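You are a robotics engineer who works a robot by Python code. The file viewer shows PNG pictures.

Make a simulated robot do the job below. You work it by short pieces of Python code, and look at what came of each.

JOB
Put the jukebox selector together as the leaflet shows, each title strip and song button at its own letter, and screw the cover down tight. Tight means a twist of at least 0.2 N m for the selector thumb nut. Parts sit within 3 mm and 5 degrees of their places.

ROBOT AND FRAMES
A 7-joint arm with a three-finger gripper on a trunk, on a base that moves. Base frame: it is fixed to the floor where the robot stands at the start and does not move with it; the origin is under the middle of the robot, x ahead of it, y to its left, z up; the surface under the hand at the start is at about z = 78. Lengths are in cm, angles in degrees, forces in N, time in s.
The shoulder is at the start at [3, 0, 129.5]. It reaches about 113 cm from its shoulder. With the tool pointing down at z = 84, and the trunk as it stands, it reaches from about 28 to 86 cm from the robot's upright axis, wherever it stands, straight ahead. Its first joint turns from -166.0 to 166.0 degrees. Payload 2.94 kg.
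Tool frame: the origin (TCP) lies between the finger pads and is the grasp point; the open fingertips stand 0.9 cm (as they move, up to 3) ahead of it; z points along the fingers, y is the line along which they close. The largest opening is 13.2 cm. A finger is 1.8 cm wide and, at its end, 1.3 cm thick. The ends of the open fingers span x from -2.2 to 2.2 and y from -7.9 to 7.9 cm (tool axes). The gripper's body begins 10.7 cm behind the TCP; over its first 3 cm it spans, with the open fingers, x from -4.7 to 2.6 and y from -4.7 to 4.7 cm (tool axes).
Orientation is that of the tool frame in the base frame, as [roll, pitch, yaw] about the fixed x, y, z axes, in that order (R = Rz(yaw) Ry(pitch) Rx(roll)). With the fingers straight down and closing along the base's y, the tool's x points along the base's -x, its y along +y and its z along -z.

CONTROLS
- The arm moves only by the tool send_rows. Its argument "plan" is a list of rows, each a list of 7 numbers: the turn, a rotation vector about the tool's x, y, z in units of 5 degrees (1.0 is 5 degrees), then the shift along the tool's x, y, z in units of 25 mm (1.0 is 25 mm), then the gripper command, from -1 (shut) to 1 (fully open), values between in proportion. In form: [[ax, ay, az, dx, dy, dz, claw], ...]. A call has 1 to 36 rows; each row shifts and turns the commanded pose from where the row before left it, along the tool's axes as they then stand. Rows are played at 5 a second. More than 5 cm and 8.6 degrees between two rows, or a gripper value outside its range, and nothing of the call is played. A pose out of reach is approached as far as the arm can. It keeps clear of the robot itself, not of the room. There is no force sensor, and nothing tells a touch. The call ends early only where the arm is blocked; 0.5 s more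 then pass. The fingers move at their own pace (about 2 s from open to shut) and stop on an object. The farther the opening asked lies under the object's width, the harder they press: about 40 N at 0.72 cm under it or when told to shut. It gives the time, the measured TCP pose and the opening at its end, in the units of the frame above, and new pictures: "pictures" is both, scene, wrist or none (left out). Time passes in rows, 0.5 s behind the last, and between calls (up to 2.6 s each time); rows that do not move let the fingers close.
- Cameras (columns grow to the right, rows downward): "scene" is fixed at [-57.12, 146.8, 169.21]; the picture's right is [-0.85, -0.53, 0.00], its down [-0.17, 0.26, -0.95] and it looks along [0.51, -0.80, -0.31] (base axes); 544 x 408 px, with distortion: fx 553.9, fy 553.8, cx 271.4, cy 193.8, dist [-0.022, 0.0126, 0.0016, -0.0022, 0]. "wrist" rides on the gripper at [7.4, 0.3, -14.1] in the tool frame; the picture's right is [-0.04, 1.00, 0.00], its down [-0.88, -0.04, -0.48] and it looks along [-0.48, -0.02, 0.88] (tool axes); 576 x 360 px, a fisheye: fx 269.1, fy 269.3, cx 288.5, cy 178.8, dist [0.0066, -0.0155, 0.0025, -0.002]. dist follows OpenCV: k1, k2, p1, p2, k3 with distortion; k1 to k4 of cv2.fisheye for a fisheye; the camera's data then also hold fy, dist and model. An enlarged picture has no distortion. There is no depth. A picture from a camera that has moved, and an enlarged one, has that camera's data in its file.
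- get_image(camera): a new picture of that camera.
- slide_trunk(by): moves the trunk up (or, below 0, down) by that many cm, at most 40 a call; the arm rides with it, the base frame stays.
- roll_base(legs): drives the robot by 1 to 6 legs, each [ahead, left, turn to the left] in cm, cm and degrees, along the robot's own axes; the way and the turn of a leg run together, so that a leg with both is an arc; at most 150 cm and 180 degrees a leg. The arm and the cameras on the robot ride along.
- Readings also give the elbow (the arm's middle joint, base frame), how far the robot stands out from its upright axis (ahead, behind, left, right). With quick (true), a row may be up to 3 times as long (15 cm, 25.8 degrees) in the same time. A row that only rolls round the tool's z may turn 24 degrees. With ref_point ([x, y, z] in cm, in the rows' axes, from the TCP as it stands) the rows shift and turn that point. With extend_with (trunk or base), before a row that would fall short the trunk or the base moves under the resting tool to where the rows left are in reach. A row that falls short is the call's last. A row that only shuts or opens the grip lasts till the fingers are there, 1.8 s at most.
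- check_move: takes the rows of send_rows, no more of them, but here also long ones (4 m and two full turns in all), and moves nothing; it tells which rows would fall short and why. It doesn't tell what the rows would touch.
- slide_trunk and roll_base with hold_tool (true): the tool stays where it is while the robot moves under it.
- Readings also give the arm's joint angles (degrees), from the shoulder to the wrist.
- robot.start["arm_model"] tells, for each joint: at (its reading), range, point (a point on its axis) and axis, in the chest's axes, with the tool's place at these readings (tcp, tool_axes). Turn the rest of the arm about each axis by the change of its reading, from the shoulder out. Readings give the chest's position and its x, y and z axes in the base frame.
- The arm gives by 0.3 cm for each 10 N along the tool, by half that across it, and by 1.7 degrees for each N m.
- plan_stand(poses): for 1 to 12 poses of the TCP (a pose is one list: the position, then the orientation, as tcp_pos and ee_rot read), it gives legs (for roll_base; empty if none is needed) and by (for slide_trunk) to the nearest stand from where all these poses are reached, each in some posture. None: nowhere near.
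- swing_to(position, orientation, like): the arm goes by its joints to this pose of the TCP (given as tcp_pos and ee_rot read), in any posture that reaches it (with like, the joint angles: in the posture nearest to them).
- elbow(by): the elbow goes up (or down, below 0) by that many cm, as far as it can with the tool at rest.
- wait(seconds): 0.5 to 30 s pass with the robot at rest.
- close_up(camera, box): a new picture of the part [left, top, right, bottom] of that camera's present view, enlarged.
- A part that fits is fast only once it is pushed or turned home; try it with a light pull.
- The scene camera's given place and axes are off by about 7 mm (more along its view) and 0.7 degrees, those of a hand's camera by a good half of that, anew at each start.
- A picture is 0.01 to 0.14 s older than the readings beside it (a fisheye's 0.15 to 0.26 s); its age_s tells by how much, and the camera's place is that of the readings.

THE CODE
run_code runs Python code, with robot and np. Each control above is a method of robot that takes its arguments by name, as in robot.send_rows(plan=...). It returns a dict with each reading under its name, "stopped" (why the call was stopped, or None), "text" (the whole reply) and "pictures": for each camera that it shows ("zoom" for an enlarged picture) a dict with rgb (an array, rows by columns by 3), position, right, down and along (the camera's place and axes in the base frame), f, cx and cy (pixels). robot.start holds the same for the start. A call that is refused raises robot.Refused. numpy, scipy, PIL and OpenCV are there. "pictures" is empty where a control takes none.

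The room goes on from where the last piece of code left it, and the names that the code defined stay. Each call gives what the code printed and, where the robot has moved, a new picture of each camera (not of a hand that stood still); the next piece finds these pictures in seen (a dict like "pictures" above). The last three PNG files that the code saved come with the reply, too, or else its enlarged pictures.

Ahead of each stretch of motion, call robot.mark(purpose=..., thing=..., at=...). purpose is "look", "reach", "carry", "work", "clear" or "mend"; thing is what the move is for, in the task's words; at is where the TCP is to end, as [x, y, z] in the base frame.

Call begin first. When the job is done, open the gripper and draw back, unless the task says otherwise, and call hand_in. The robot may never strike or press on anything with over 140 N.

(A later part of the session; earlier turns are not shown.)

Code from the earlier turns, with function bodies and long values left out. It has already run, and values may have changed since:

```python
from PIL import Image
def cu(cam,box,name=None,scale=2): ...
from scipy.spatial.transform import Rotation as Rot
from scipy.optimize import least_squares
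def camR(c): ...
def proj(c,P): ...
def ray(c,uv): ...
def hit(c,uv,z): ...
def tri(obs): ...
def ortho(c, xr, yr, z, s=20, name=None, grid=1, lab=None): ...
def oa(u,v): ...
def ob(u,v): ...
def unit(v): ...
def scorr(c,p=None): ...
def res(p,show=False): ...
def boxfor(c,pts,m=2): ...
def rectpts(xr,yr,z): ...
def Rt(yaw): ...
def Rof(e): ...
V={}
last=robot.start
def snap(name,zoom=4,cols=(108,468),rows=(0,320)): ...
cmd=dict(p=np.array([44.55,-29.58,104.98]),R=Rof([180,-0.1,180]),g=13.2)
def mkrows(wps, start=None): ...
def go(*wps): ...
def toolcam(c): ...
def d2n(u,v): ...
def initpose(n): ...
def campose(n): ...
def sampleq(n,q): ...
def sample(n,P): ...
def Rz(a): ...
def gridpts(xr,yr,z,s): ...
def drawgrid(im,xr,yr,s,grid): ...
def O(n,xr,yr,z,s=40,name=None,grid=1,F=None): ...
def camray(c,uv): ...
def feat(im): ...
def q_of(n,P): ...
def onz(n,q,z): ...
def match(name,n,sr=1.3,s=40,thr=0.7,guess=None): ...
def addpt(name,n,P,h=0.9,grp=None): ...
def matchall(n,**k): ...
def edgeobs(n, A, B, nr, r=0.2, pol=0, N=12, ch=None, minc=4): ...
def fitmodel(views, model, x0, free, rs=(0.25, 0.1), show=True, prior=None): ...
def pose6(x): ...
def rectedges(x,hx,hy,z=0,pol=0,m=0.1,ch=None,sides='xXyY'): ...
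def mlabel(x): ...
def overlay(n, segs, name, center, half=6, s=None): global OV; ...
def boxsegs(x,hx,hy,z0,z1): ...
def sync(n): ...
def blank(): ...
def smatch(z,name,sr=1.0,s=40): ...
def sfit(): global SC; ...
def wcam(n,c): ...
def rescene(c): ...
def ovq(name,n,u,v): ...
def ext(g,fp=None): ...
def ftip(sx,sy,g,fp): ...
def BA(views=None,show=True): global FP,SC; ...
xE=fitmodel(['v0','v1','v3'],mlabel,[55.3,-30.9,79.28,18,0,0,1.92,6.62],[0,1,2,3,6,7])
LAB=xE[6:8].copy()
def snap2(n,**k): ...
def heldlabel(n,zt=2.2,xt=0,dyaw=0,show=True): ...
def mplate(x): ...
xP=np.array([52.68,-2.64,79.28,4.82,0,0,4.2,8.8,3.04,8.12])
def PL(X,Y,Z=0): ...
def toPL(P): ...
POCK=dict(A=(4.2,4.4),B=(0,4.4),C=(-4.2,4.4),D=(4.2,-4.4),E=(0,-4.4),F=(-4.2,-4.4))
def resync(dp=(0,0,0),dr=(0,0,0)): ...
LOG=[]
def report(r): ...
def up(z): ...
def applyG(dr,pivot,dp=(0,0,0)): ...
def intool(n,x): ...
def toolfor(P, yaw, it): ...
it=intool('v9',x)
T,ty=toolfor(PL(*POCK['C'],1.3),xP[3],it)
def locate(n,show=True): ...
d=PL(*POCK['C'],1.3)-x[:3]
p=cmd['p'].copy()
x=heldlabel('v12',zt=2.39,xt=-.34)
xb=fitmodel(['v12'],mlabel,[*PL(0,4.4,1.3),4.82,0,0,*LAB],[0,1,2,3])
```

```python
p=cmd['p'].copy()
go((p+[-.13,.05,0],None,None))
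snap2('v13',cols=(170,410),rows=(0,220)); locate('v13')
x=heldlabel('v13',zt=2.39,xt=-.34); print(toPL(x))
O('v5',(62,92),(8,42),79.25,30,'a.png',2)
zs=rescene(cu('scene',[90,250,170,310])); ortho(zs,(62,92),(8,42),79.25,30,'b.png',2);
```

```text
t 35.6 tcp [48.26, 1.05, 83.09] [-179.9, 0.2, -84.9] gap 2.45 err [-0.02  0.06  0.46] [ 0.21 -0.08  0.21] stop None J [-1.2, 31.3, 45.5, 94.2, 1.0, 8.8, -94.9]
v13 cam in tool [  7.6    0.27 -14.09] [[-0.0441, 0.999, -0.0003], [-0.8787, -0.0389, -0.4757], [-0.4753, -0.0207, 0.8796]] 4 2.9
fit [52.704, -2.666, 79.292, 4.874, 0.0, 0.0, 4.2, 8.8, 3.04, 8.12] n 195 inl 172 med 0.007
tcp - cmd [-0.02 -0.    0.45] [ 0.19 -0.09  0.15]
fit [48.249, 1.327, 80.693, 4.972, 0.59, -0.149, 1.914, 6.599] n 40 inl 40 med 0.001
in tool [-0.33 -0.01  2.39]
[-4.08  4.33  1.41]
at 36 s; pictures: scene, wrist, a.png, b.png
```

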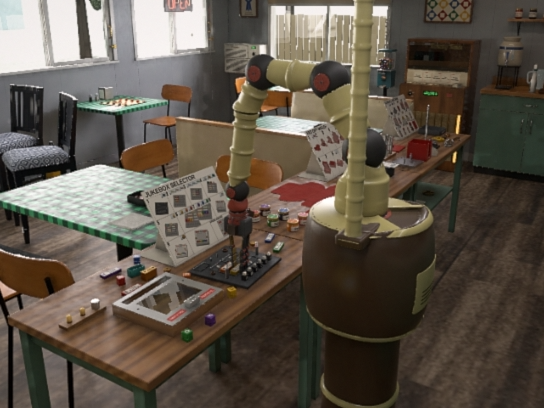

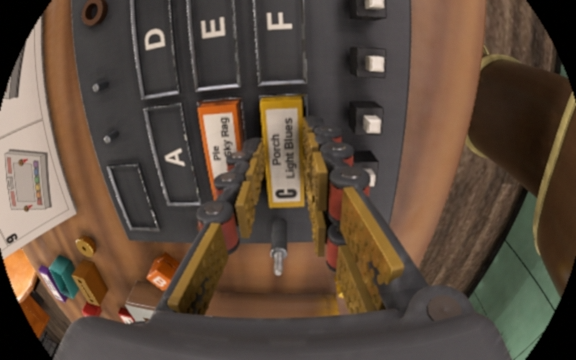

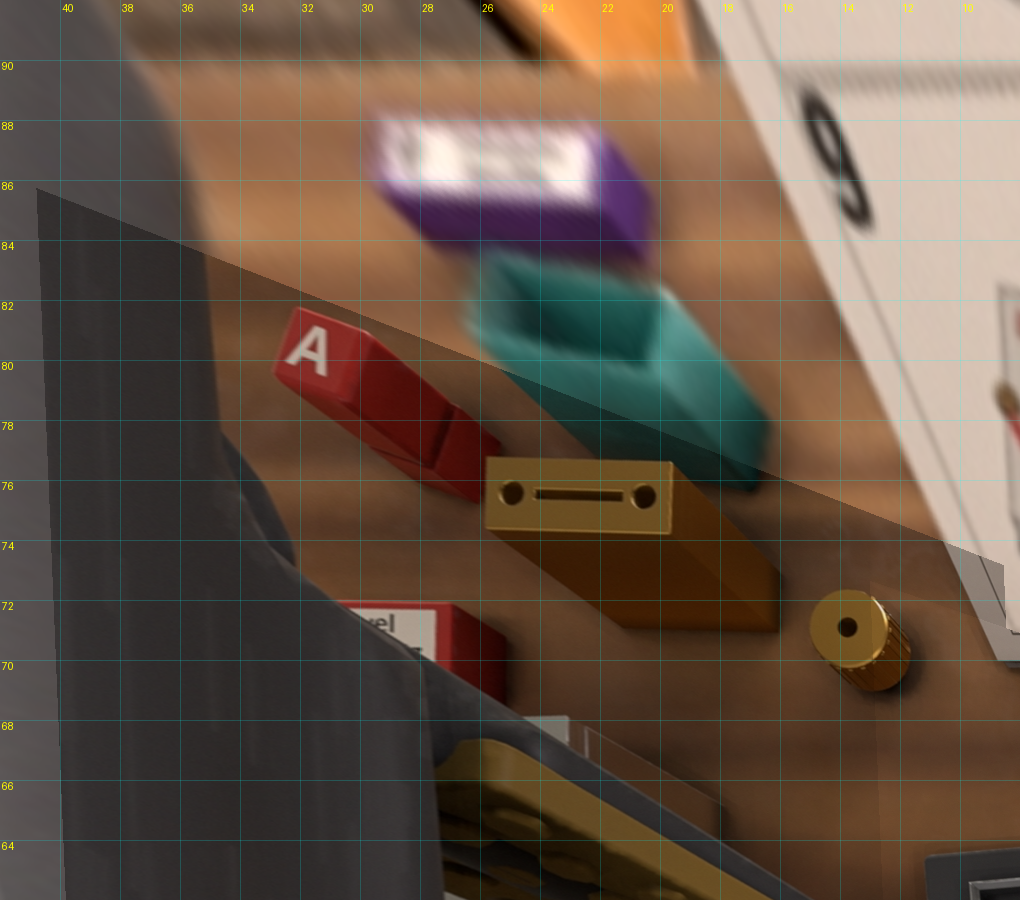

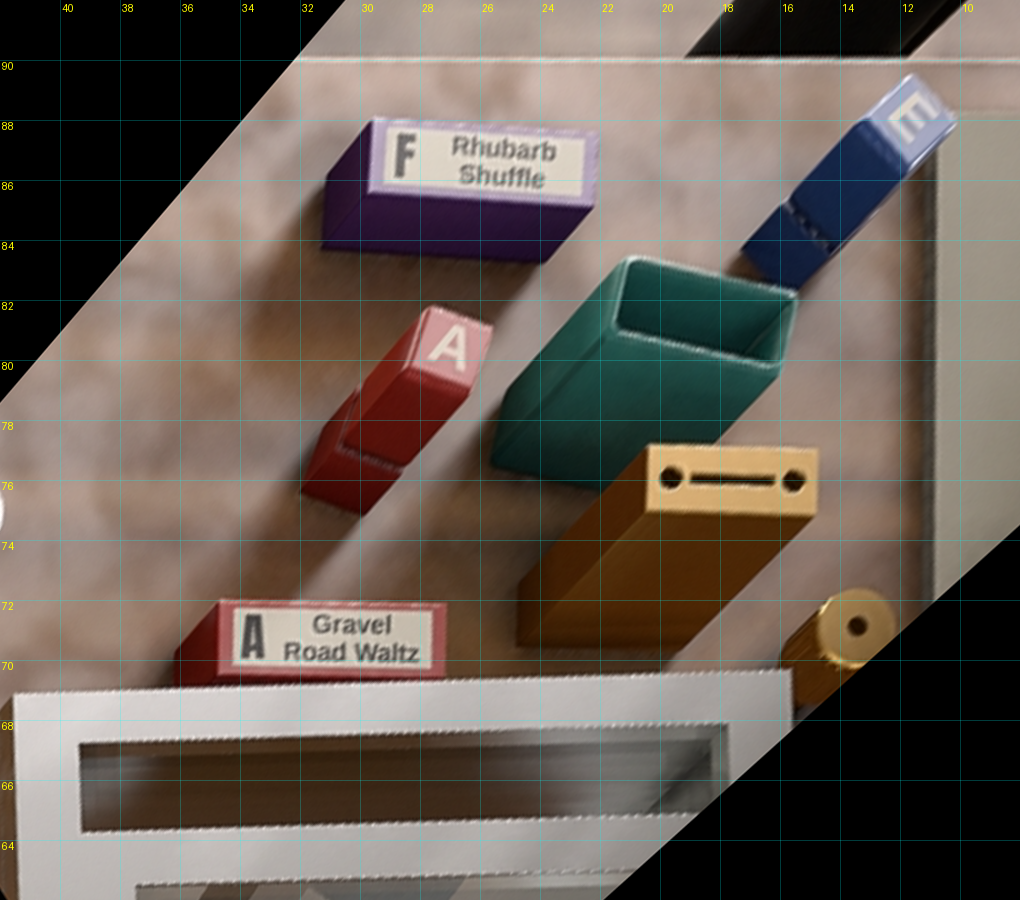

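```python
robot.mark(purpose='clear',thing='title strip C',at=up(90))
go((cmd['p']+[-.08,0,.3],None,3.0),(None,None,None),(up(86),None,None,2.7))
robot.mark(purpose='reach',thing='title strip A',at=[70.7,30.9,81.5])
go(([49,2,90.5],None,3.8),([69.5,29.3,91],269,None),([70.7,30.9,88.5],None,None,3),([70.7,30.9,87.5],None,None))
snap2('v14',cols=(60,516))
x=fitmodel(['v14'],mlabel,[70.7,30.9,79.22,-1,0,0,*LAB],[0,1,2,3],rs=(.35,.12,.06)); xA=x
O('v14',(52,92),(12,62),79.25,24,'a.png',2)
cu('scene',[205,235,265,280],'b.png');
```

```text
t 36.9 tcp [48.13, 1.05, 86.15] [-179.8, 0.0, -84.9] gap 2.99 err [-0.15  0.06  0.15] [ 0.02 -0.2   0.21] stop None J [-1.3, 27.1, 44.8, 97.3, 0.4, 10.5, -94.2]
t 40.0 tcp [70.44, 31.03, 87.65] [-180.0, -0.1, -90.7] gap 3.81 err [-0.26  0.13  0.15] [-0.1  0.   0.3] stop None J [-24.7, 57.7, 22.5, 55.7, -0.2, 43.8, -64.4]
v14 cam in tool [  7.54   0.49 -13.99] [[-0.0432, 0.9991, -0.0003], [-0.8791, -0.0381, -0.4751], [-0.4747, -0.0203, 0.8799]] 12 7.6
fit [70.848, 31.014, 79.288, -0.998, 0.0, 0.0, 1.914, 6.599] n 40 inl 40 med 0.003
at 40 s; pictures: scene, wrist, a.png, b.png
```

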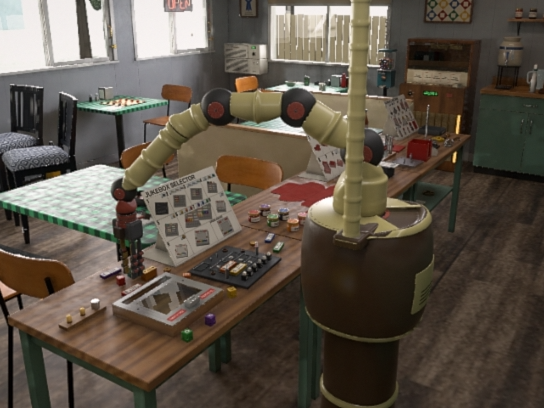

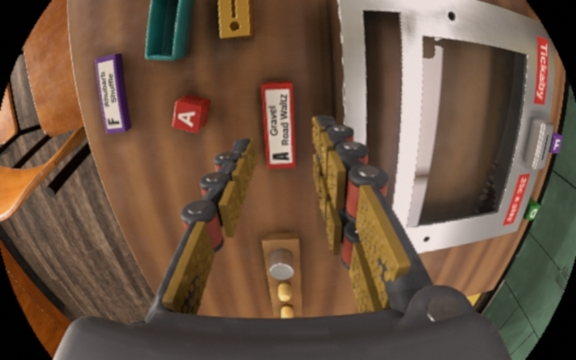

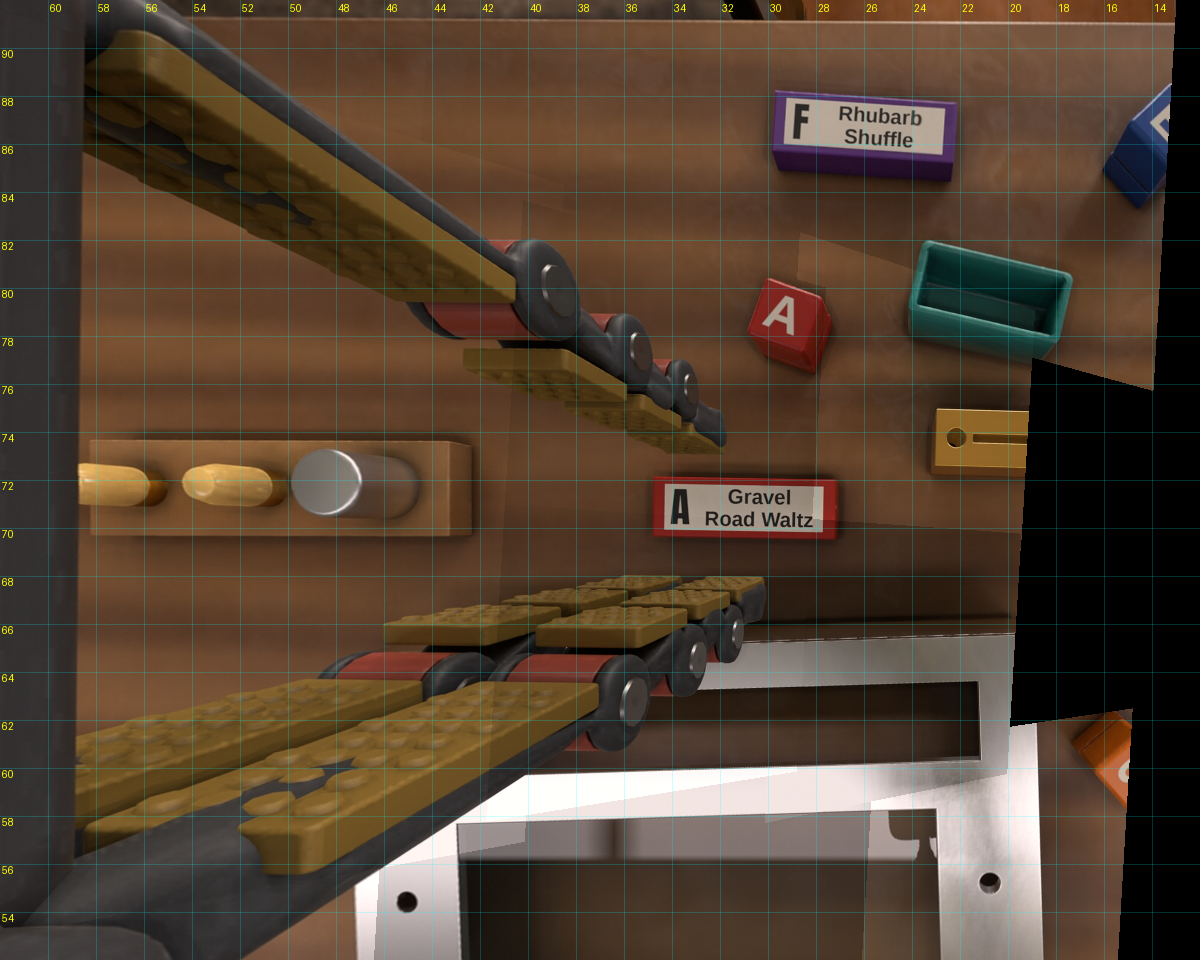

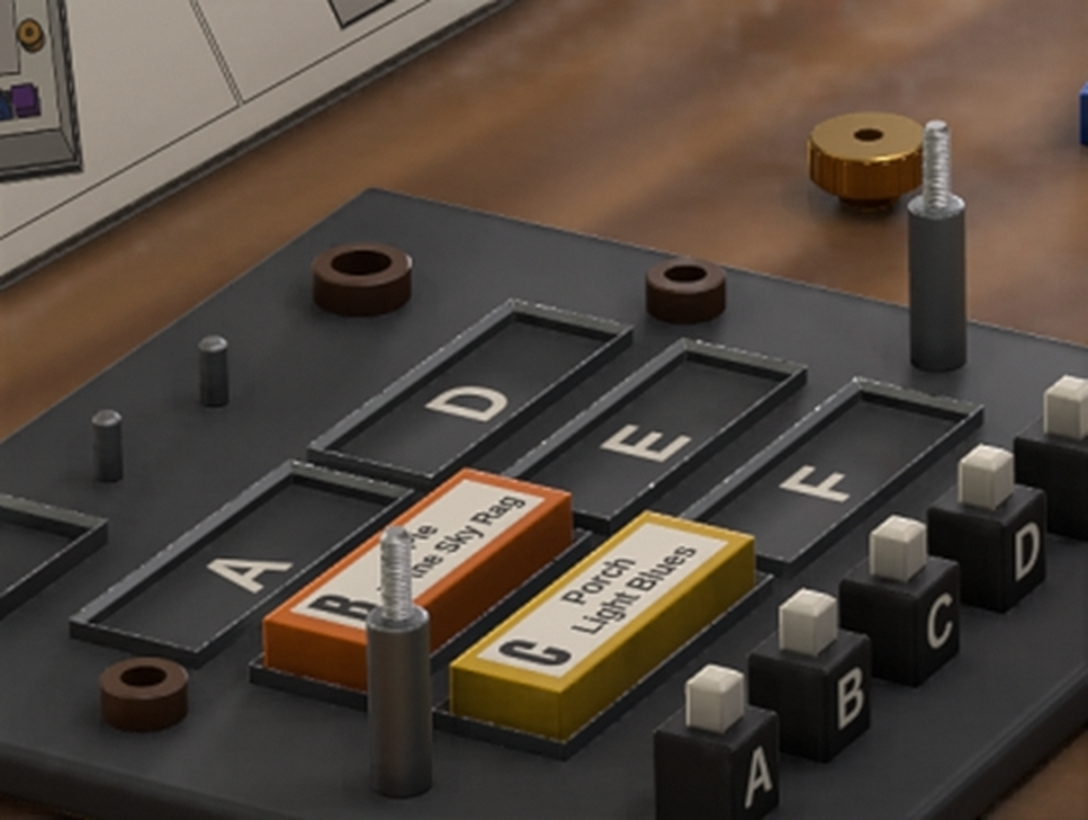

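```python
applyG((0.1,0,0.1),(52.3,2,83),(-.18,.12,.1))
print(V['v14']['p']-cmd['p'])
def grabstrip(x,name,b=(0,0,0),first=True):
    G=np.array([x[0],x[1],81.47])-b
    go((G+[0,0,2.0],270+x[3],3.7,2.1),(G,None,None,.7),(None,None,None),(None,None,1.8))
    snap2(name,cols=(170,410),rows=(0,220)); y=heldlabel(name); return intool(name,y)
it=grabstrip(xA,'v15',(V['v14']['p']-cmd['p'])*[.6,.6,0])
assert last['finger_gap']>2.2
def tohover(L,it,name,via,h=.62):
    T,ty=toolfor(PL(*POCK[L],1.3),xP[3],it)
    robot.mark(purpose='carry',thing='title strip '+L,at=list(T))
    u=unit(np.r_[np.array(via[-1][0])[:2]-T[:2],0])
    go(*via,([T[0]+u[0]*1.2,T[1]+u[1]*1.2,90.3],ty,None),(T+[0,0,5],None,None,3),(T+[0,0,2],None,None,1.5),(T+[0,0,h],None,None,.4))
    snap2(name,cols=(170,410),rows=(0,220)); locate(name)
    x=heldlabel(name,zt=it[0][2],xt=it[0][0]); print(toPL(x)-[*POCK[L],0]); return x
x=tohover('A',it,'v16',[(up(86),None,None,2.3),([70,29.5,90.3],None,None)])
xc=fitmodel(['v16'],mlabel,[*PL(-4.2,4.4,1.3),4.82,0,0,*LAB],[0,1,2,3]); print('C',toPL(xc))
overlay('v16',boxsegs(x,1.24,3.8,0,-1.3)+mplate(xP),'a.png',x[:3],7)
```

```text
[-0.13 -0.09 -0.05]
t 43.0 tcp [71.1, 31.0, 81.39] [-179.9, -0.1, -91.2] gap 2.44 err [ 0.17 -0.07 -0.08] [-0.1 -0.1 -0.2] stop None J [-24.5, 65.7, 21.5, 50.0, -0.3, 42.2, -64.0]
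v15 cam in tool [  7.43   0.35 -14.03] [[-0.0437, 0.999, 0.0016], [-0.8794, -0.0377, -0.4746], [-0.4741, -0.0221, 0.8802]] 4 2.7
fit [71.098, 30.977, 79.267, -1.208, 0.81, -0.345, 1.914, 6.599] n 40 inl 40 med 0.001
in tool [-0.01 -0.01  2.09]
t 46.9 tcp [56.48, 2.24, 83.24] [179.9, -0.2, -85.2] gap 2.44 err [-0.01  0.15 -0.05] [-0.21  0.08 -0.03] stop None J [-2.3, 37.2, 40.8, 84.1, -0.5, 17.7, -92.1]
v16 cam in tool [  7.64   0.33 -14.15] [[-0.0403, 0.9992, 0.0019], [-0.8785, -0.0345, -0.4765], [-0.4761, -0.0208, 0.8792]] 4 2.8
fit [52.707, -2.536, 79.017, 4.825, 0.0, 0.0, 4.2, 8.8, 3.04, 8.12] n 163 inl 160 med 0.005
tcp - cmd [-0.04 -0.07  0.25] [-0.19  0.01  0.07]
fit [56.455, 2.025, 81.447, 4.884, 0.785, -0.226, 1.914, 6.599] n 40 inl 40 med 0.001
in tool [-0.01 -0.01  2.09]
[-0.05 -0.07  2.17]
fit [48.126, 1.375, 80.613, 5.01, 0.0, 0.0, 1.914, 6.599] n 40 inl 37 med 0.005
C [-4.2   4.38  1.33]
at 47 s; pictures: scene, wrist, a.png
```

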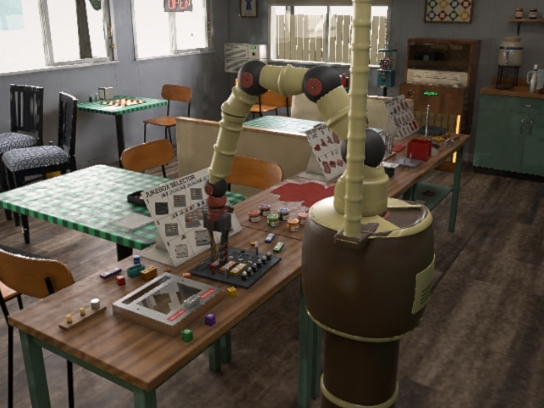

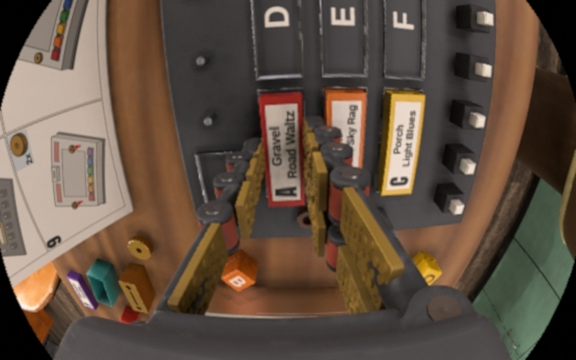

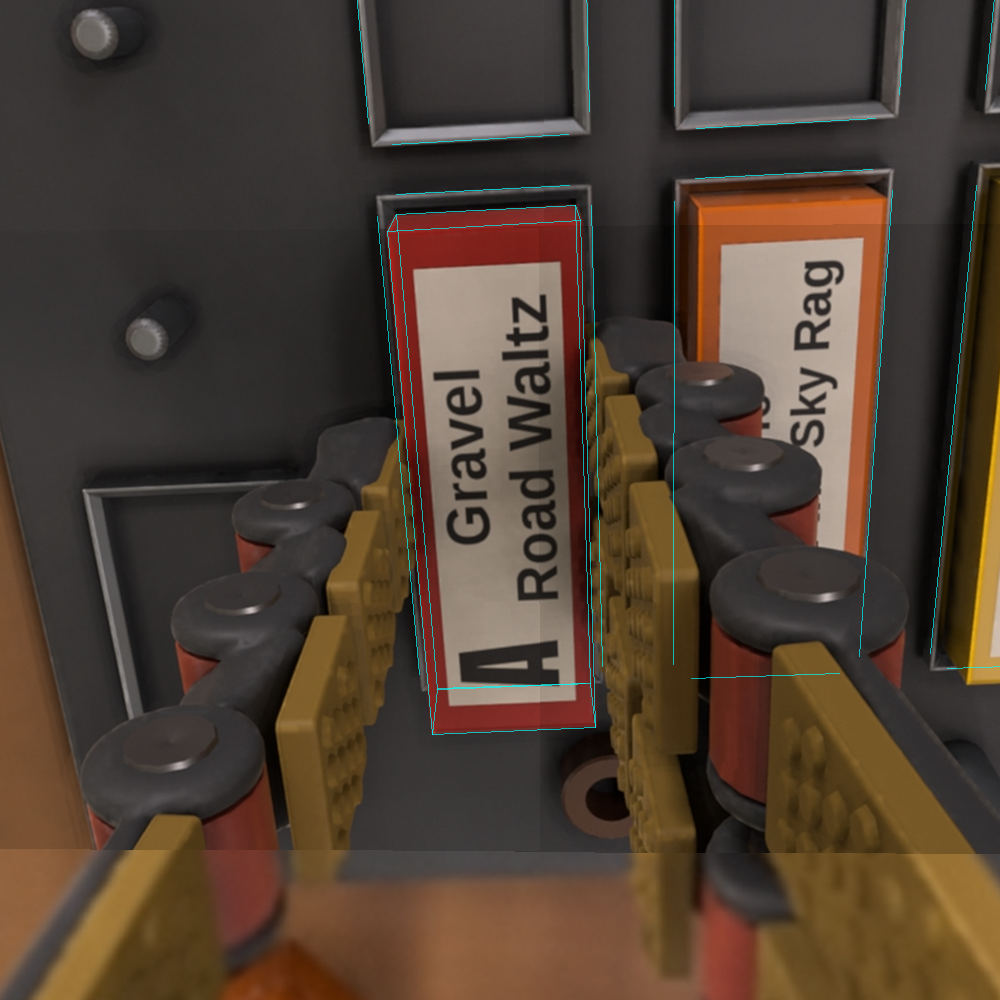

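```python
REST=(None,None,None)
def setstrip(L,x,it,name,h=.62,over=.15,k=1.0):
    d=(PL(*POCK[L],1.3)-x[:3])*k; p=cmd['p'].copy()
    go((p+[d[0],d[1],-.15],Rz(xP[3]-x[3])@cmd['R'],None),(p+[d[0],d[1],-h-over],None,None,.35),REST)
    snap2(name,cols=(170,410),rows=(0,220)); locate(name)
    x=heldlabel(name,zt=it[0][2],xt=it[0][0]); e=toPL(x)-[*POCK[L],1.3]; print('off',e); return e
e=setstrip('A',x,it,'v17')
for L in 'DE':
    pass
xD=fitmodel(['v0','v3'],mlabel,[47.45,-25.1,79.25,15.5,0,0,*LAB],[0,1,2,3])
xF=fitmodel(['v14'],mlabel,[86.8,26,79.25,-4,0,0,*LAB],[0,1,2,3])
```

```text
t 47.9 tcp [56.41, 2.2, 82.74] [179.8, -0.1, -85.1] gap 2.44 err [-0.12  0.04  0.22] [-0.12  0.19  0.14] stop None J [-2.3, 38.1, 40.8, 83.3, -0.1, 17.6, -92.6]
v17 cam in tool [  7.54   0.2  -14.04] [[-0.0405, 0.9992, -0.0001], [-0.8795, -0.0357, -0.4746], [-0.4743, -0.0191, 0.8802]] 4 3.0
fit [52.665, -2.633, 79.267, 4.828, 0.0, 0.0, 4.2, 8.8, 3.04, 8.12] n 168 inl 162 med 0.004
tcp - cmd [-0.06 -0.04  0.2 ] [-0.17  0.17  0.22]
fit [56.469, 2.123, 80.63, 4.971, 0.833, -0.139, 1.914, 6.599] n 40 inl 40 med 0.001
in tool [-0.01 -0.01  2.09]
off [-0.02  0.03  0.05]
fit [47.494, -25.001, 79.211, 15.221, 0.0, 0.0, 1.914, 6.599] n 60 inl 59 med 0.001
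fit [86.692, 25.995, 79.339, -3.866, 0.0, 0.0, 1.914, 6.599] n 40 inl 40 med 0.002
at 48 s; pictures: scene, wrist
```

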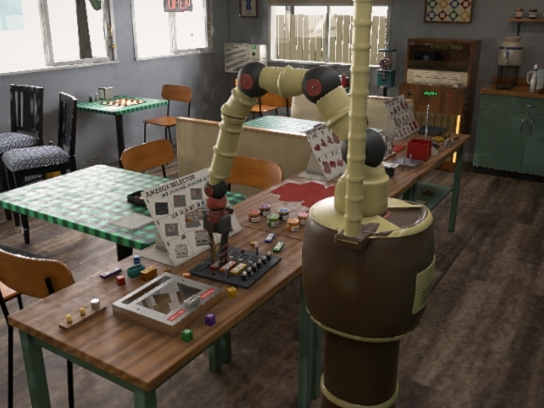

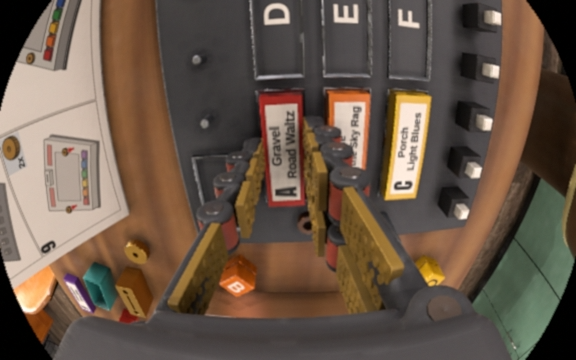

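```python
def release(thing,dx=0,g=2.95):
    robot.mark(purpose='clear',thing=thing,at=up(cmd['p'][2]+3))
    return [(cmd['p']+[dx,0,.2],None,g),REST,(cmd['p']+[dx,0,3],None,None,2.8)]
def fetchstrip(L,x,name,pre,via):
    G=np.array([x[0],x[1],81.52]); go(*pre)
    robot.mark(purpose='reach',thing='title strip '+L,at=list(G))
    go(*via,(G+[0,0,5],None,None,3),(G+[0,0,1.8],None,None,1.6),(G,None,None,.9),REST,(None,None,1.8))
    assert last['finger_gap']>2.2
    snap2(name,cols=(170,410),rows=(0,220)); y=heldlabel(name); return intool(name,y)
def tohover(L,it,name,via,h=.7):
    T,ty=toolfor(PL(*POCK[L],1.3),xP[3],it)
    robot.mark(purpose='carry',thing='title strip '+L,at=list(T))
    u=unit(np.r_[np.array(via[-1][0])[:2]-T[:2],0])
    go(*via,([T[0]+u[0]*1.2,T[1]+u[1]*1.2,90.3],ty,None),(T+[0,0,5],None,None,3),(T+[0,0,2],None,None,1.5),(T+[0,0,h],None,None,.7),REST,REST)
    snap2(name,cols=(170,410),rows=(0,220)); locate(name)
    x=heldlabel(name,zt=it[0][2],xt=it[0][0]); print(toPL(x)-[*POCK[L],1.3]); return x
it=fetchstrip('E',xE,'v18',release('title strip A',.1),[([56.4,.5,90],None,4.0),([55.3,-29.5,89.5],270+xE[3],None)])
x=tohover('E',it,'v19',[(up(86),None,None,2.3),([55,-29,90.5],None,None)])
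overlay('v19',boxsegs(x,1.24,3.8,0,-1.3)+mplate(xP),'a.png',x[:3],7)
```

```text
t 49.2 tcp [56.51, 2.1, 85.49] [179.8, -0.1, -85.4] gap 2.92 err [-0.12 -0.06 -0.03] [-0.12  0.19 -0.16] stop None J [-2.2, 34.9, 40.3, 85.5, -0.2, 19.3, -92.1]
t 54.8 tcp [55.32, -31.02, 81.63] [179.9, -0.1, -72.2] gap 2.47 err [ 0.05 -0.1   0.11] [-0.13  0.06 -0.28] stop None J [30.7, 46.4, 35.8, 72.8, -0.2, 24.7, -138.3]
v18 cam in tool [  7.48   0.23 -14.  ] [[-0.0409, 0.9992, -0.0008], [-0.8783, -0.0363, -0.4766], [-0.4763, -0.0188, 0.8791]] 4 3.0
fit [55.299, -30.873, 79.196, 17.851, 0.826, -0.008, 1.914, 6.599] n 40 inl 40 med 0.001
in tool [-0.18 -0.01  2.39]
t 58.7 tcp [53.24, -7.25, 83.66] [179.7, -0.2, -85.0] gap 2.47 err [ 0.19 -0.05 -0.01] [-0.23  0.28  0.15] stop None J [8.2, 34.0, 43.3, 87.2, -0.6, 15.5, -102.6]
v19 cam in tool [  7.5    0.36 -14.07] [[-0.0423, 0.9991, -0.0016], [-0.8788, -0.0379, -0.4758], [-0.4754, -0.0187, 0.8796]] 4 2.8
fit [52.725, -2.43, 79.178, 4.895, 0.0, 0.0, 4.2, 8.8, 3.04, 8.12] n 120 inl 111 med 0.008
tcp - cmd [ 0.09 -0.31  0.08] [-0.24  0.31  0.12]
fit [53.127, -7.347, 81.362, 4.932, 0.699, 0.126, 1.914, 6.599] n 40 inl 40 med 0.001
in tool [-0.18 -0.01  2.39]
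[ 0.05 -0.33  0.78]
at 59 s; pictures: scene, wrist, a.png
```

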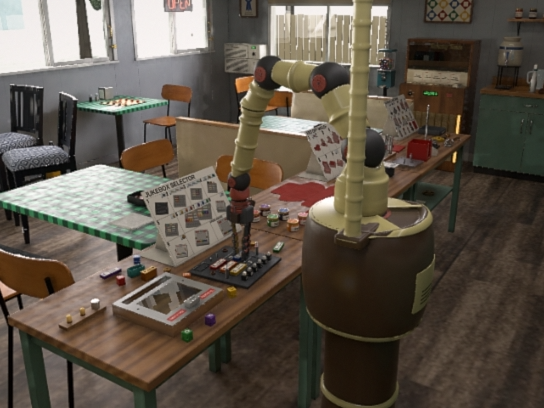

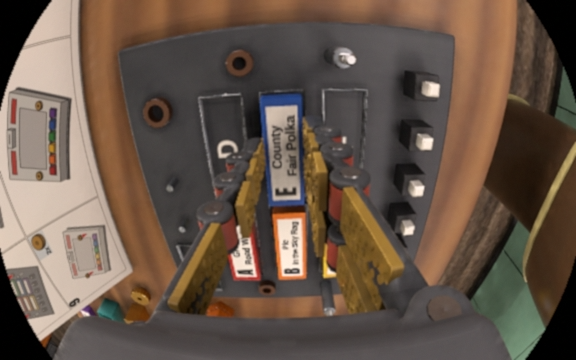

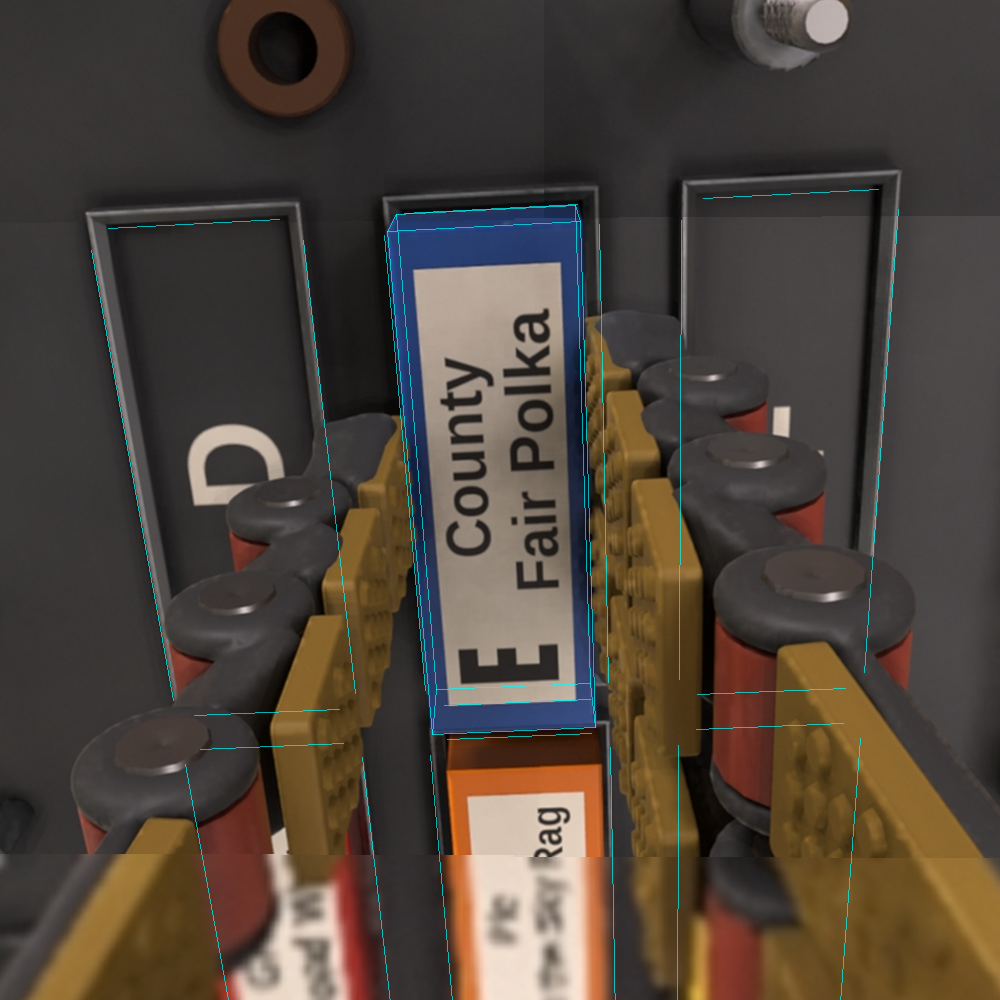

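```python
for n in ('v2','v5','v6','v7','v8'): locate(n,show=False)
initpose('v19')
FPL=(xP[:3],Rz(xP[3]))
O('v19',(-13,13),(-14,2),0.8,44,'a.png',1,F=FPL)
O('v2',(-13,13),(-8,14),2.85,40,'b.png',1,F=FPL)
```

```text
tcp - cmd [-0.82  9.35  3.42] [ 0.24  0.15 -0.07]
tcp - cmd [-0.77  9.34  1.58] [-0.17 -0.09  0.12]
tcp - cmd [-0.72  8.82 -0.58] [-0.77 -0.07  0.43]
tcp - cmd [-0.69  9.02 -0.41] [-0.19 -0.08  0.61]
tcp - cmd [-0.84  9.15 -0.69] [ 0.6  -0.02  0.17]
at 59 s; pictures: a.png, b.png
```

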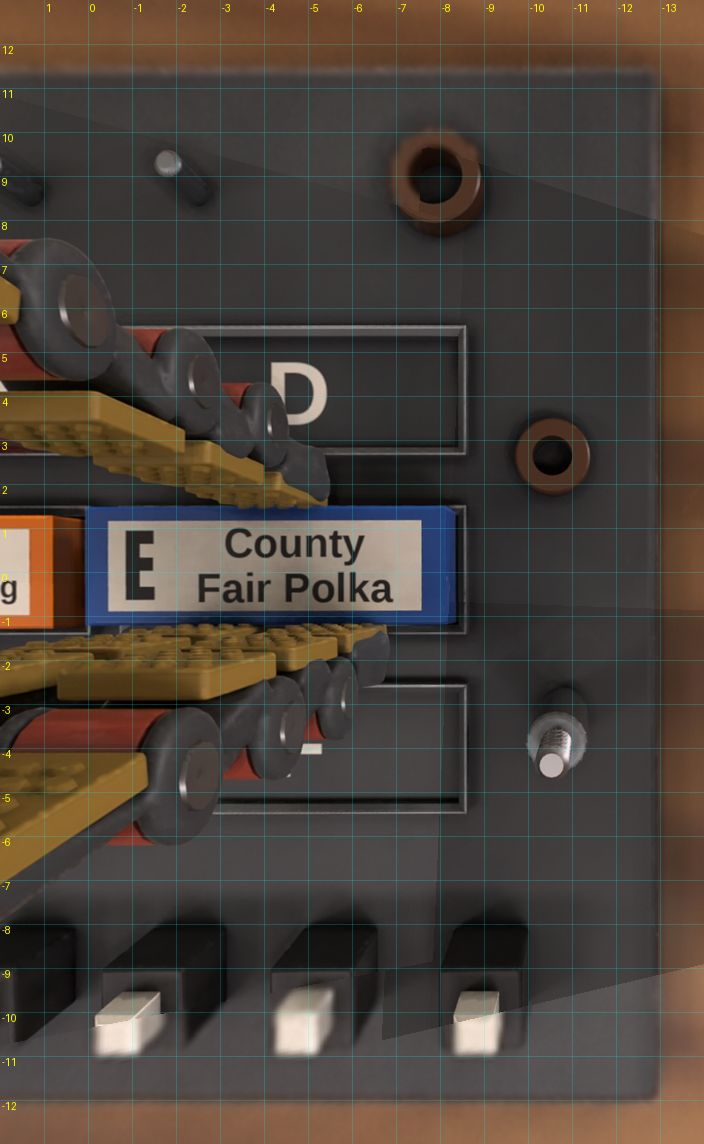

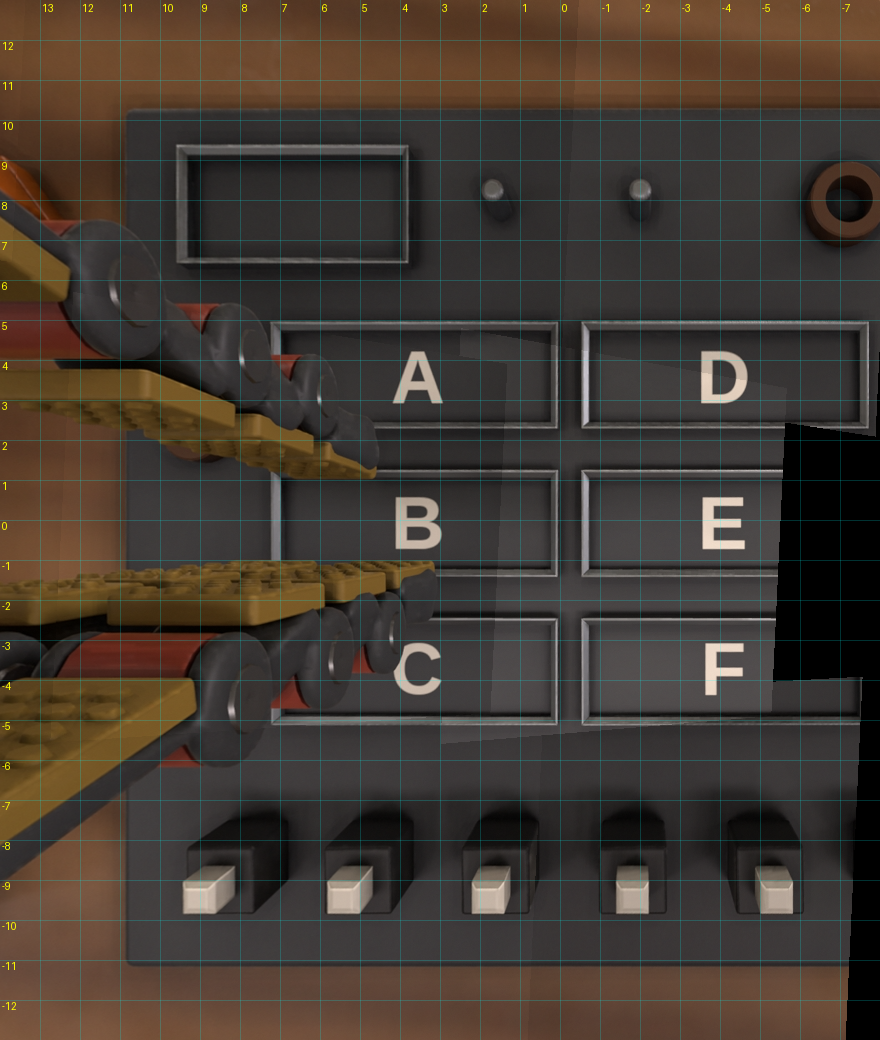

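```python
def circ(p,R,c,r,pol,ns=16,ch=None,sel=None):
    E=[]
    for a in (np.arange(ns)+.5)*2*np.pi/ns:
        u=np.array([np.cos(a),np.sin(a),0]); t=np.array([-u[1],u[0],0])*r*.12; m=p+R@(np.array(c)+u*r)
        if sel is not None and not sel(m,R@u): continue
        E.append((m-R@t,m+R@t,R@u,pol,ch))
    return E
def far(n):
    C=campose(n)[0]; return lambda m,u:(C-m)@u<-0.3
def fitmulti(views,modelv,x0,free,rs=(.2,.08,.05),show=True,prior=None):
    # modelv(x,n,xsel): edges may depend on the view; xsel fixes the selection
    x=np.array(x0,float); free=list(free)
    for r in rs:
        xs=x.copy(); ob={}
        for n in views:
            C,Rc=campose(n); o=[]
            for k,e in enumerate(modelv(x,n,xs)):
                L=np.linalg.norm(np.array(e[1])-e[0])
                for q in edgeobs(n,e[0],e[1],e[2],r,e[3],N=int(np.clip(L*4,1,14)),ch=e[4] if len(e)>4 else None): o.append((k,Rc.T@q))
            if o: ob[n]=(np.array([a for a,b in o]),np.array([b for a,b in o]),C)
        def f(y,raw=False):
            xx=x.copy(); xx[free]=y; out=[]
            for n,(ki,D,C) in ob.items():
                M=modelv(xx,n,xs); A=np.array([e[0] for e in M])[ki]; B=np.array([e[1] for e in M])[ki]
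                nn=np.cross(B-A,D); nn/=np.linalg.norm(nn,axis=1)[:,None]; out.append(((A-C)*nn).sum(1))
            if not raw and prior: out.append([0.02*(xx[i]-x0[i])/sg for i,sg in prior.items()])
            return np.concatenate(out)
        s=least_squares(f,x[free],loss='cauchy',f_scale=0.015); x[free]=s.x
    e=f(s.x,True)
    if show: print('fit',x.round(3).tolist(),'n',len(e),'inl',(abs(e)<.03).sum(),'med',np.median(abs(e)).round(3))
    return x
p0,R0_=pose6(xP)
def stemedges(p,R,X,Y,Z,h,n,pS,RS):
    C=campose(n)[0]; s=''
    for k,u in zip('XxYy',[(1,0,0),(-1,0,0),(0,1,0),(0,-1,0)]):
        if (C-(pS+RS@[X,Y,Z]))@(RS@u)<0.2: s+=k
    c=p+R@[X,Y,Z]; yaw=np.degrees(np.arctan2(R[1,0],R[0,0])); return rectedges([*c,yaw,0,0],h,h,0,-1,m=.08,sides=s)
def mstems(x,n,xs):
    E=[]
    for i in range(6):
        C=campose(n)[0]; s=''.join(k for k,u in zip('XxYy',[(1,0,0),(-1,0,0),(0,1,0),(0,-1,0)]) if (C-PL(xs[0],xs[1]+(i-2.5)*xs[2],xs[3]))@(R0_@u)<.2)
        E+=rectedges([*PL(x[0],x[1]+(i-2.5)*x[2],x[3]),xP[3],0,0],x[4],x[4],0,-1,m=.08,sides=s)
    return E
xS=fitmulti(['v2','v5','v6','v10','v11','v12','v0','v1'],mstems,[-9.4,0,3.6,2.85,.42],[0,1,2,3,4])
def msock(x,n,xs): return circ(p0,R0_,x[:3],x[3],1,ch=(1,0,0))
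def msock2(x,n,xs): return circ(p0,R0_,x[:3],x[3],1,ch=(1,0,0))+circ(p0,R0_,x[:3],x[4],-1,ch=(1,0,-1),sel=None)
xK=fitmulti(['v2','v10','v11','v12','v1'],msock,[8.85,-7.9,.8,.63],[0,1,2,3])
xL=fitmulti(['v6','v7','v8','v0'],msock,[2.7,10.6,.8,.44],[0,1,2,3])
xR=fitmulti(['v0','v9','v19'],msock,[2.7,-10.6,.8,.44],[0,1,2,3])
O('v2',(5,13),(-10,12),1.5,50,'a.png',1,F=FPL);O('v16',(5,13),(-10,12),1.5,50,'b.png',1,F=FPL);O('v10',(5,13),(-10,12),1.5,50,'c.png',1,F=FPL)
```

```text
fit [-9.402, 0.006, 3.597, 2.926, 0.388] n 144 inl 142 med 0.006
fit [8.964, -7.797, 0.816, 0.626] n 80 inl 66 med 0.011
fit [2.613, 10.553, 0.762, 0.457] n 44 inl 38 med 0.006
fit [2.589, -10.444, 0.768, 0.44] n 31 inl 27 med 0.005
at 59 s; pictures: a.png, b.png, c.png
```

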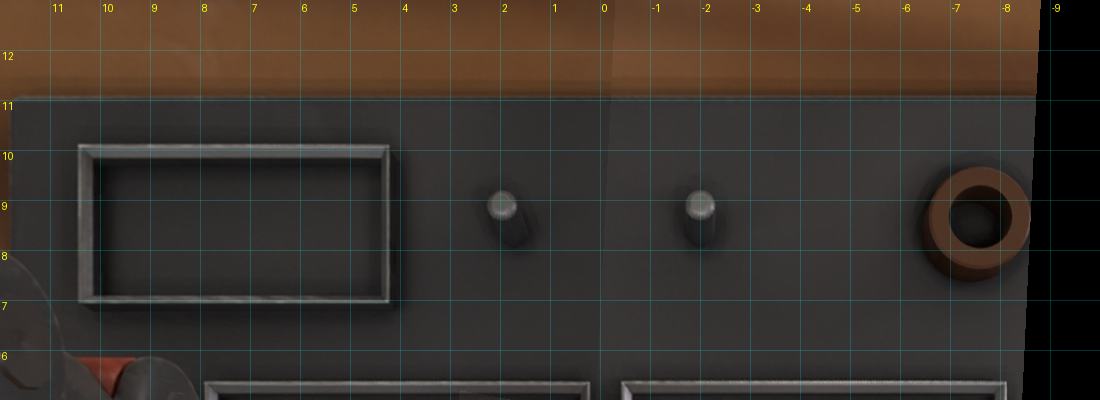

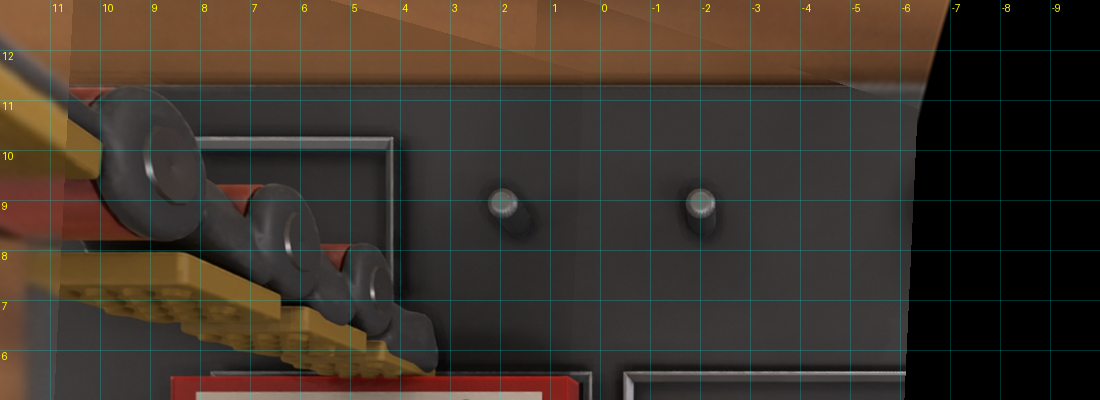

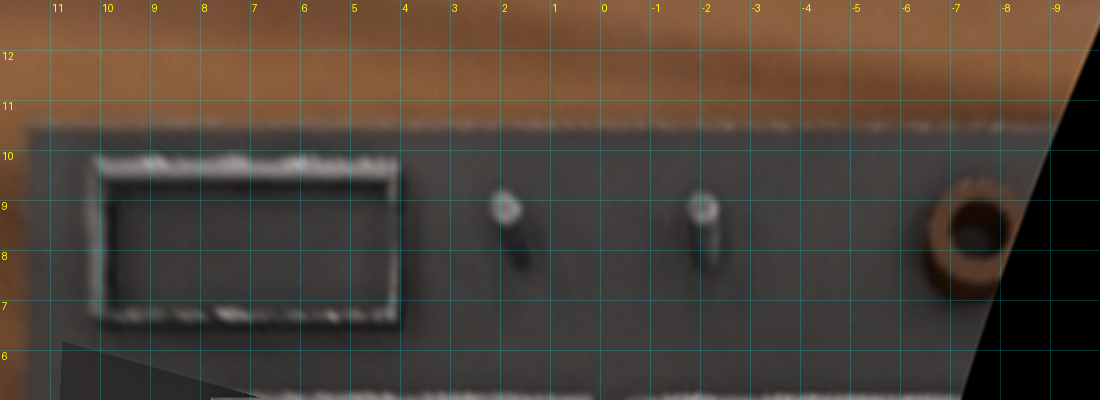

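```python
USE=dict(stems=set(range(6)),socks={'L','R','K'},rims=True)
def mland(x,n,xs,rims=True):
    p,R=pose6(x); pS,RS=pose6(xs); C=campose(n)[0]; E=[]
    for i in USE['stems']:
        c=np.array([-9.4,(2.5-i)*3.6,2.926]); s=''.join(k for k,u in zip('XxYy',[(1,0,0),(-1,0,0),(0,1,0),(0,-1,0)]) if (C-(pS+RS@c))@(RS@u)<.2)
        E+=rectedges([*(p+R@c),*x[3:6]],.388,.388,0,-1,m=.08,sides=s)*2
    for k,c,r in (('L',(2.6,10.5,.78),.45),('R',(2.6,-10.5,.78),.45),('K',(8.98,-7.8,.8),.627)):
        if k in USE['socks']: E+=circ(p,R,c,r,1,ns=12,ch=(1,0,0))
    if rims and USE['rims']: E+=mplate(np.r_[x[:6],xP[6:]])
    return E
def locate(n,show=True):
    x=fitmulti([n],lambda x,n,xs:mland(x,n,xs,False),xP[:6],[0,1,2,3],rs=(.3,.12),show=False,prior={0:.1,1:.1,2:.1,3:.05})
    x=fitmulti([n],mland,x,[0,1,2,3],rs=(.08,.05),show=show)
    p,R=pose6(x); p0,R0=pose6(xP); G=R0@R.T; v=V[n]; v['p']=p0+G@(v['p']-p); v['R']=G@v['R']
    print('tcp - cmd',v['p']-cmd['p'],Rot.from_matrix(v['R']@cmd['R'].T).as_rotvec(degrees=True))
initpose('v19'); locate('v19')
x=heldlabel('v19',zt=it[0][2],xt=it[0][0]); print(toPL(x)-[*POCK['E'],1.3])
overlay('v19',boxsegs(x,1.24,3.8,0,-1.3)+mland(xP,'v19',xP),'a.png',x[:3],11)
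```

```text
fit [52.748, -2.68, 79.158, 4.92, 0.0, 0.0] n 168 inl 154 med 0.006
tcp - cmd [ 0.07 -0.06  0.1 ] [-0.24  0.31  0.09]
fit [53.103, -7.097, 81.382, 4.907, 0.699, 0.126, 1.914, 6.599] n 40 inl 40 med 0.001
in tool [-0.18 -0.01  2.39]
[ 0.05 -0.08  0.8 ]
at 59 s; pictures: a.png
```

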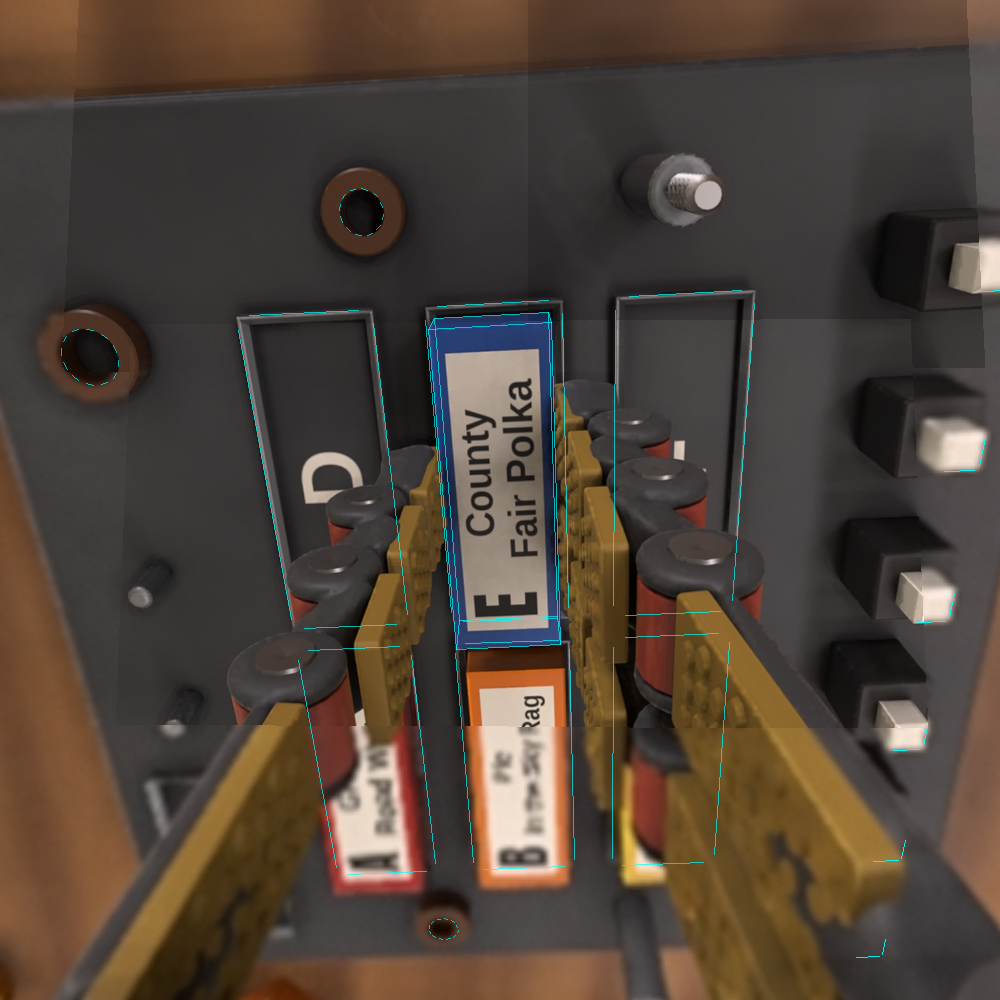

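```python
_snap2=snap2
def snap2(n,**k):
    snap(n); initpose(n); Image.new('RGB',(4,4)).save('z.png')
e=setstrip('E',x,it,'v20',h=.8)
assert abs(e[2])<.17 and abs(e[0])<.15 and abs(e[1])<.15
it=fetchstrip('D',xD,'v21',release('title strip E',0,3.2),[([52.8,-8,90.3],None,4.0),([48,-23.5,90],270+xD[3],None)])
x=tohover('D',it,'v22',[(up(86),None,None,2.3),([48.2,-23.5,90.7],None,None)])
overlay('v22',boxsegs(x,1.24,3.8,0,-1.3)+mland(xP,'v22',xP),'a.png',x[:3],11)
```

```text
t 59.9 tcp [53.13, -7.06, 83.03] [179.7, -0.4, -85.0] gap 2.47 err [0.13 0.07 0.31] [-0.42  0.26  0.24] stop None J [7.9, 34.8, 43.5, 86.6, -1.9, 15.1, -101.1]
v20 cam in tool [  7.56   0.34 -14.09] [[-0.0447, 0.999, 0.0006], [-0.8798, -0.0391, -0.4738], [-0.4733, -0.0217, 0.8807]] 9 5.4
fit [52.702, -2.551, 79.197, 4.808, 0.0, 0.0] n 211 inl 199 med 0.006
tcp - cmd [ 0.11 -0.12  0.38] [-0.5   0.23  0.22]
fit [53.096, -7.091, 80.711, 4.939, 0.267, 0.172, 1.914, 6.599] n 40 inl 40 med 0.001
in tool [-0.18 -0.01  2.39]
off [ 0.04 -0.07  0.13]
t 61.4 tcp [53.26, -7.03, 85.79] [179.9, -0.3, -85.3] gap 3.17 err [0.26 0.1  0.07] [-0.31  0.07 -0.06] stop None J [8.0, 31.3, 42.9, 89.1, -0.8, 16.5, -101.9]
t 66.2 tcp [47.49, -24.89, 81.72] [179.9, 0.1, -74.9] gap 2.48 err [-0.    0.11  0.2 ] [ 0.07  0.12 -0.12] stop None J [29.3, 36.7, 43.5, 85.2, 0.0, 14.3, -134.4]
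v21 cam in tool [  7.57   0.29 -13.97] [[-0.0432, 0.9991, -0.0005], [-0.8804, -0.0383, -0.4726], [-0.4722, -0.02, 0.8813]] 9 5.3
fit [47.526, -24.993, 79.246, 15.068, 0.596, 0.139, 1.914, 6.599] n 40 inl 40 med 0.001
in tool [ 0.   -0.02  2.41]
t 69.9 tcp [57.12, -6.52, 83.7] [180.0, -0.3, -85.1] gap 2.48 err [-0.1   0.15  0.01] [-0.3  -0.03  0.03] stop None J [6.9, 37.2, 41.0, 82.4, -0.7, 19.1, -101.2]
v22 cam in tool [  7.6    0.33 -14.06] [[-0.0414, 0.9991, -0.0003], [-0.8784, -0.0365, -0.4765], [-0.4761, -0.0194, 0.8792]] 9 5.2
fit [52.568, -2.603, 79.273, 4.864, 0.0, 0.0] n 235 inl 216 med 0.005
tcp - cmd [-0.01  0.02  0.01] [-0.29 -0.03  0.06]
fit [57.226, -6.669, 81.294, 4.881, 0.345, 0.056, 1.914, 6.599] n 40 inl 40 med 0.001
in tool [ 0.   -0.02  2.4 ]
[-0.01  0.    0.71]
at 70 s; pictures: scene, wrist, a.png
```

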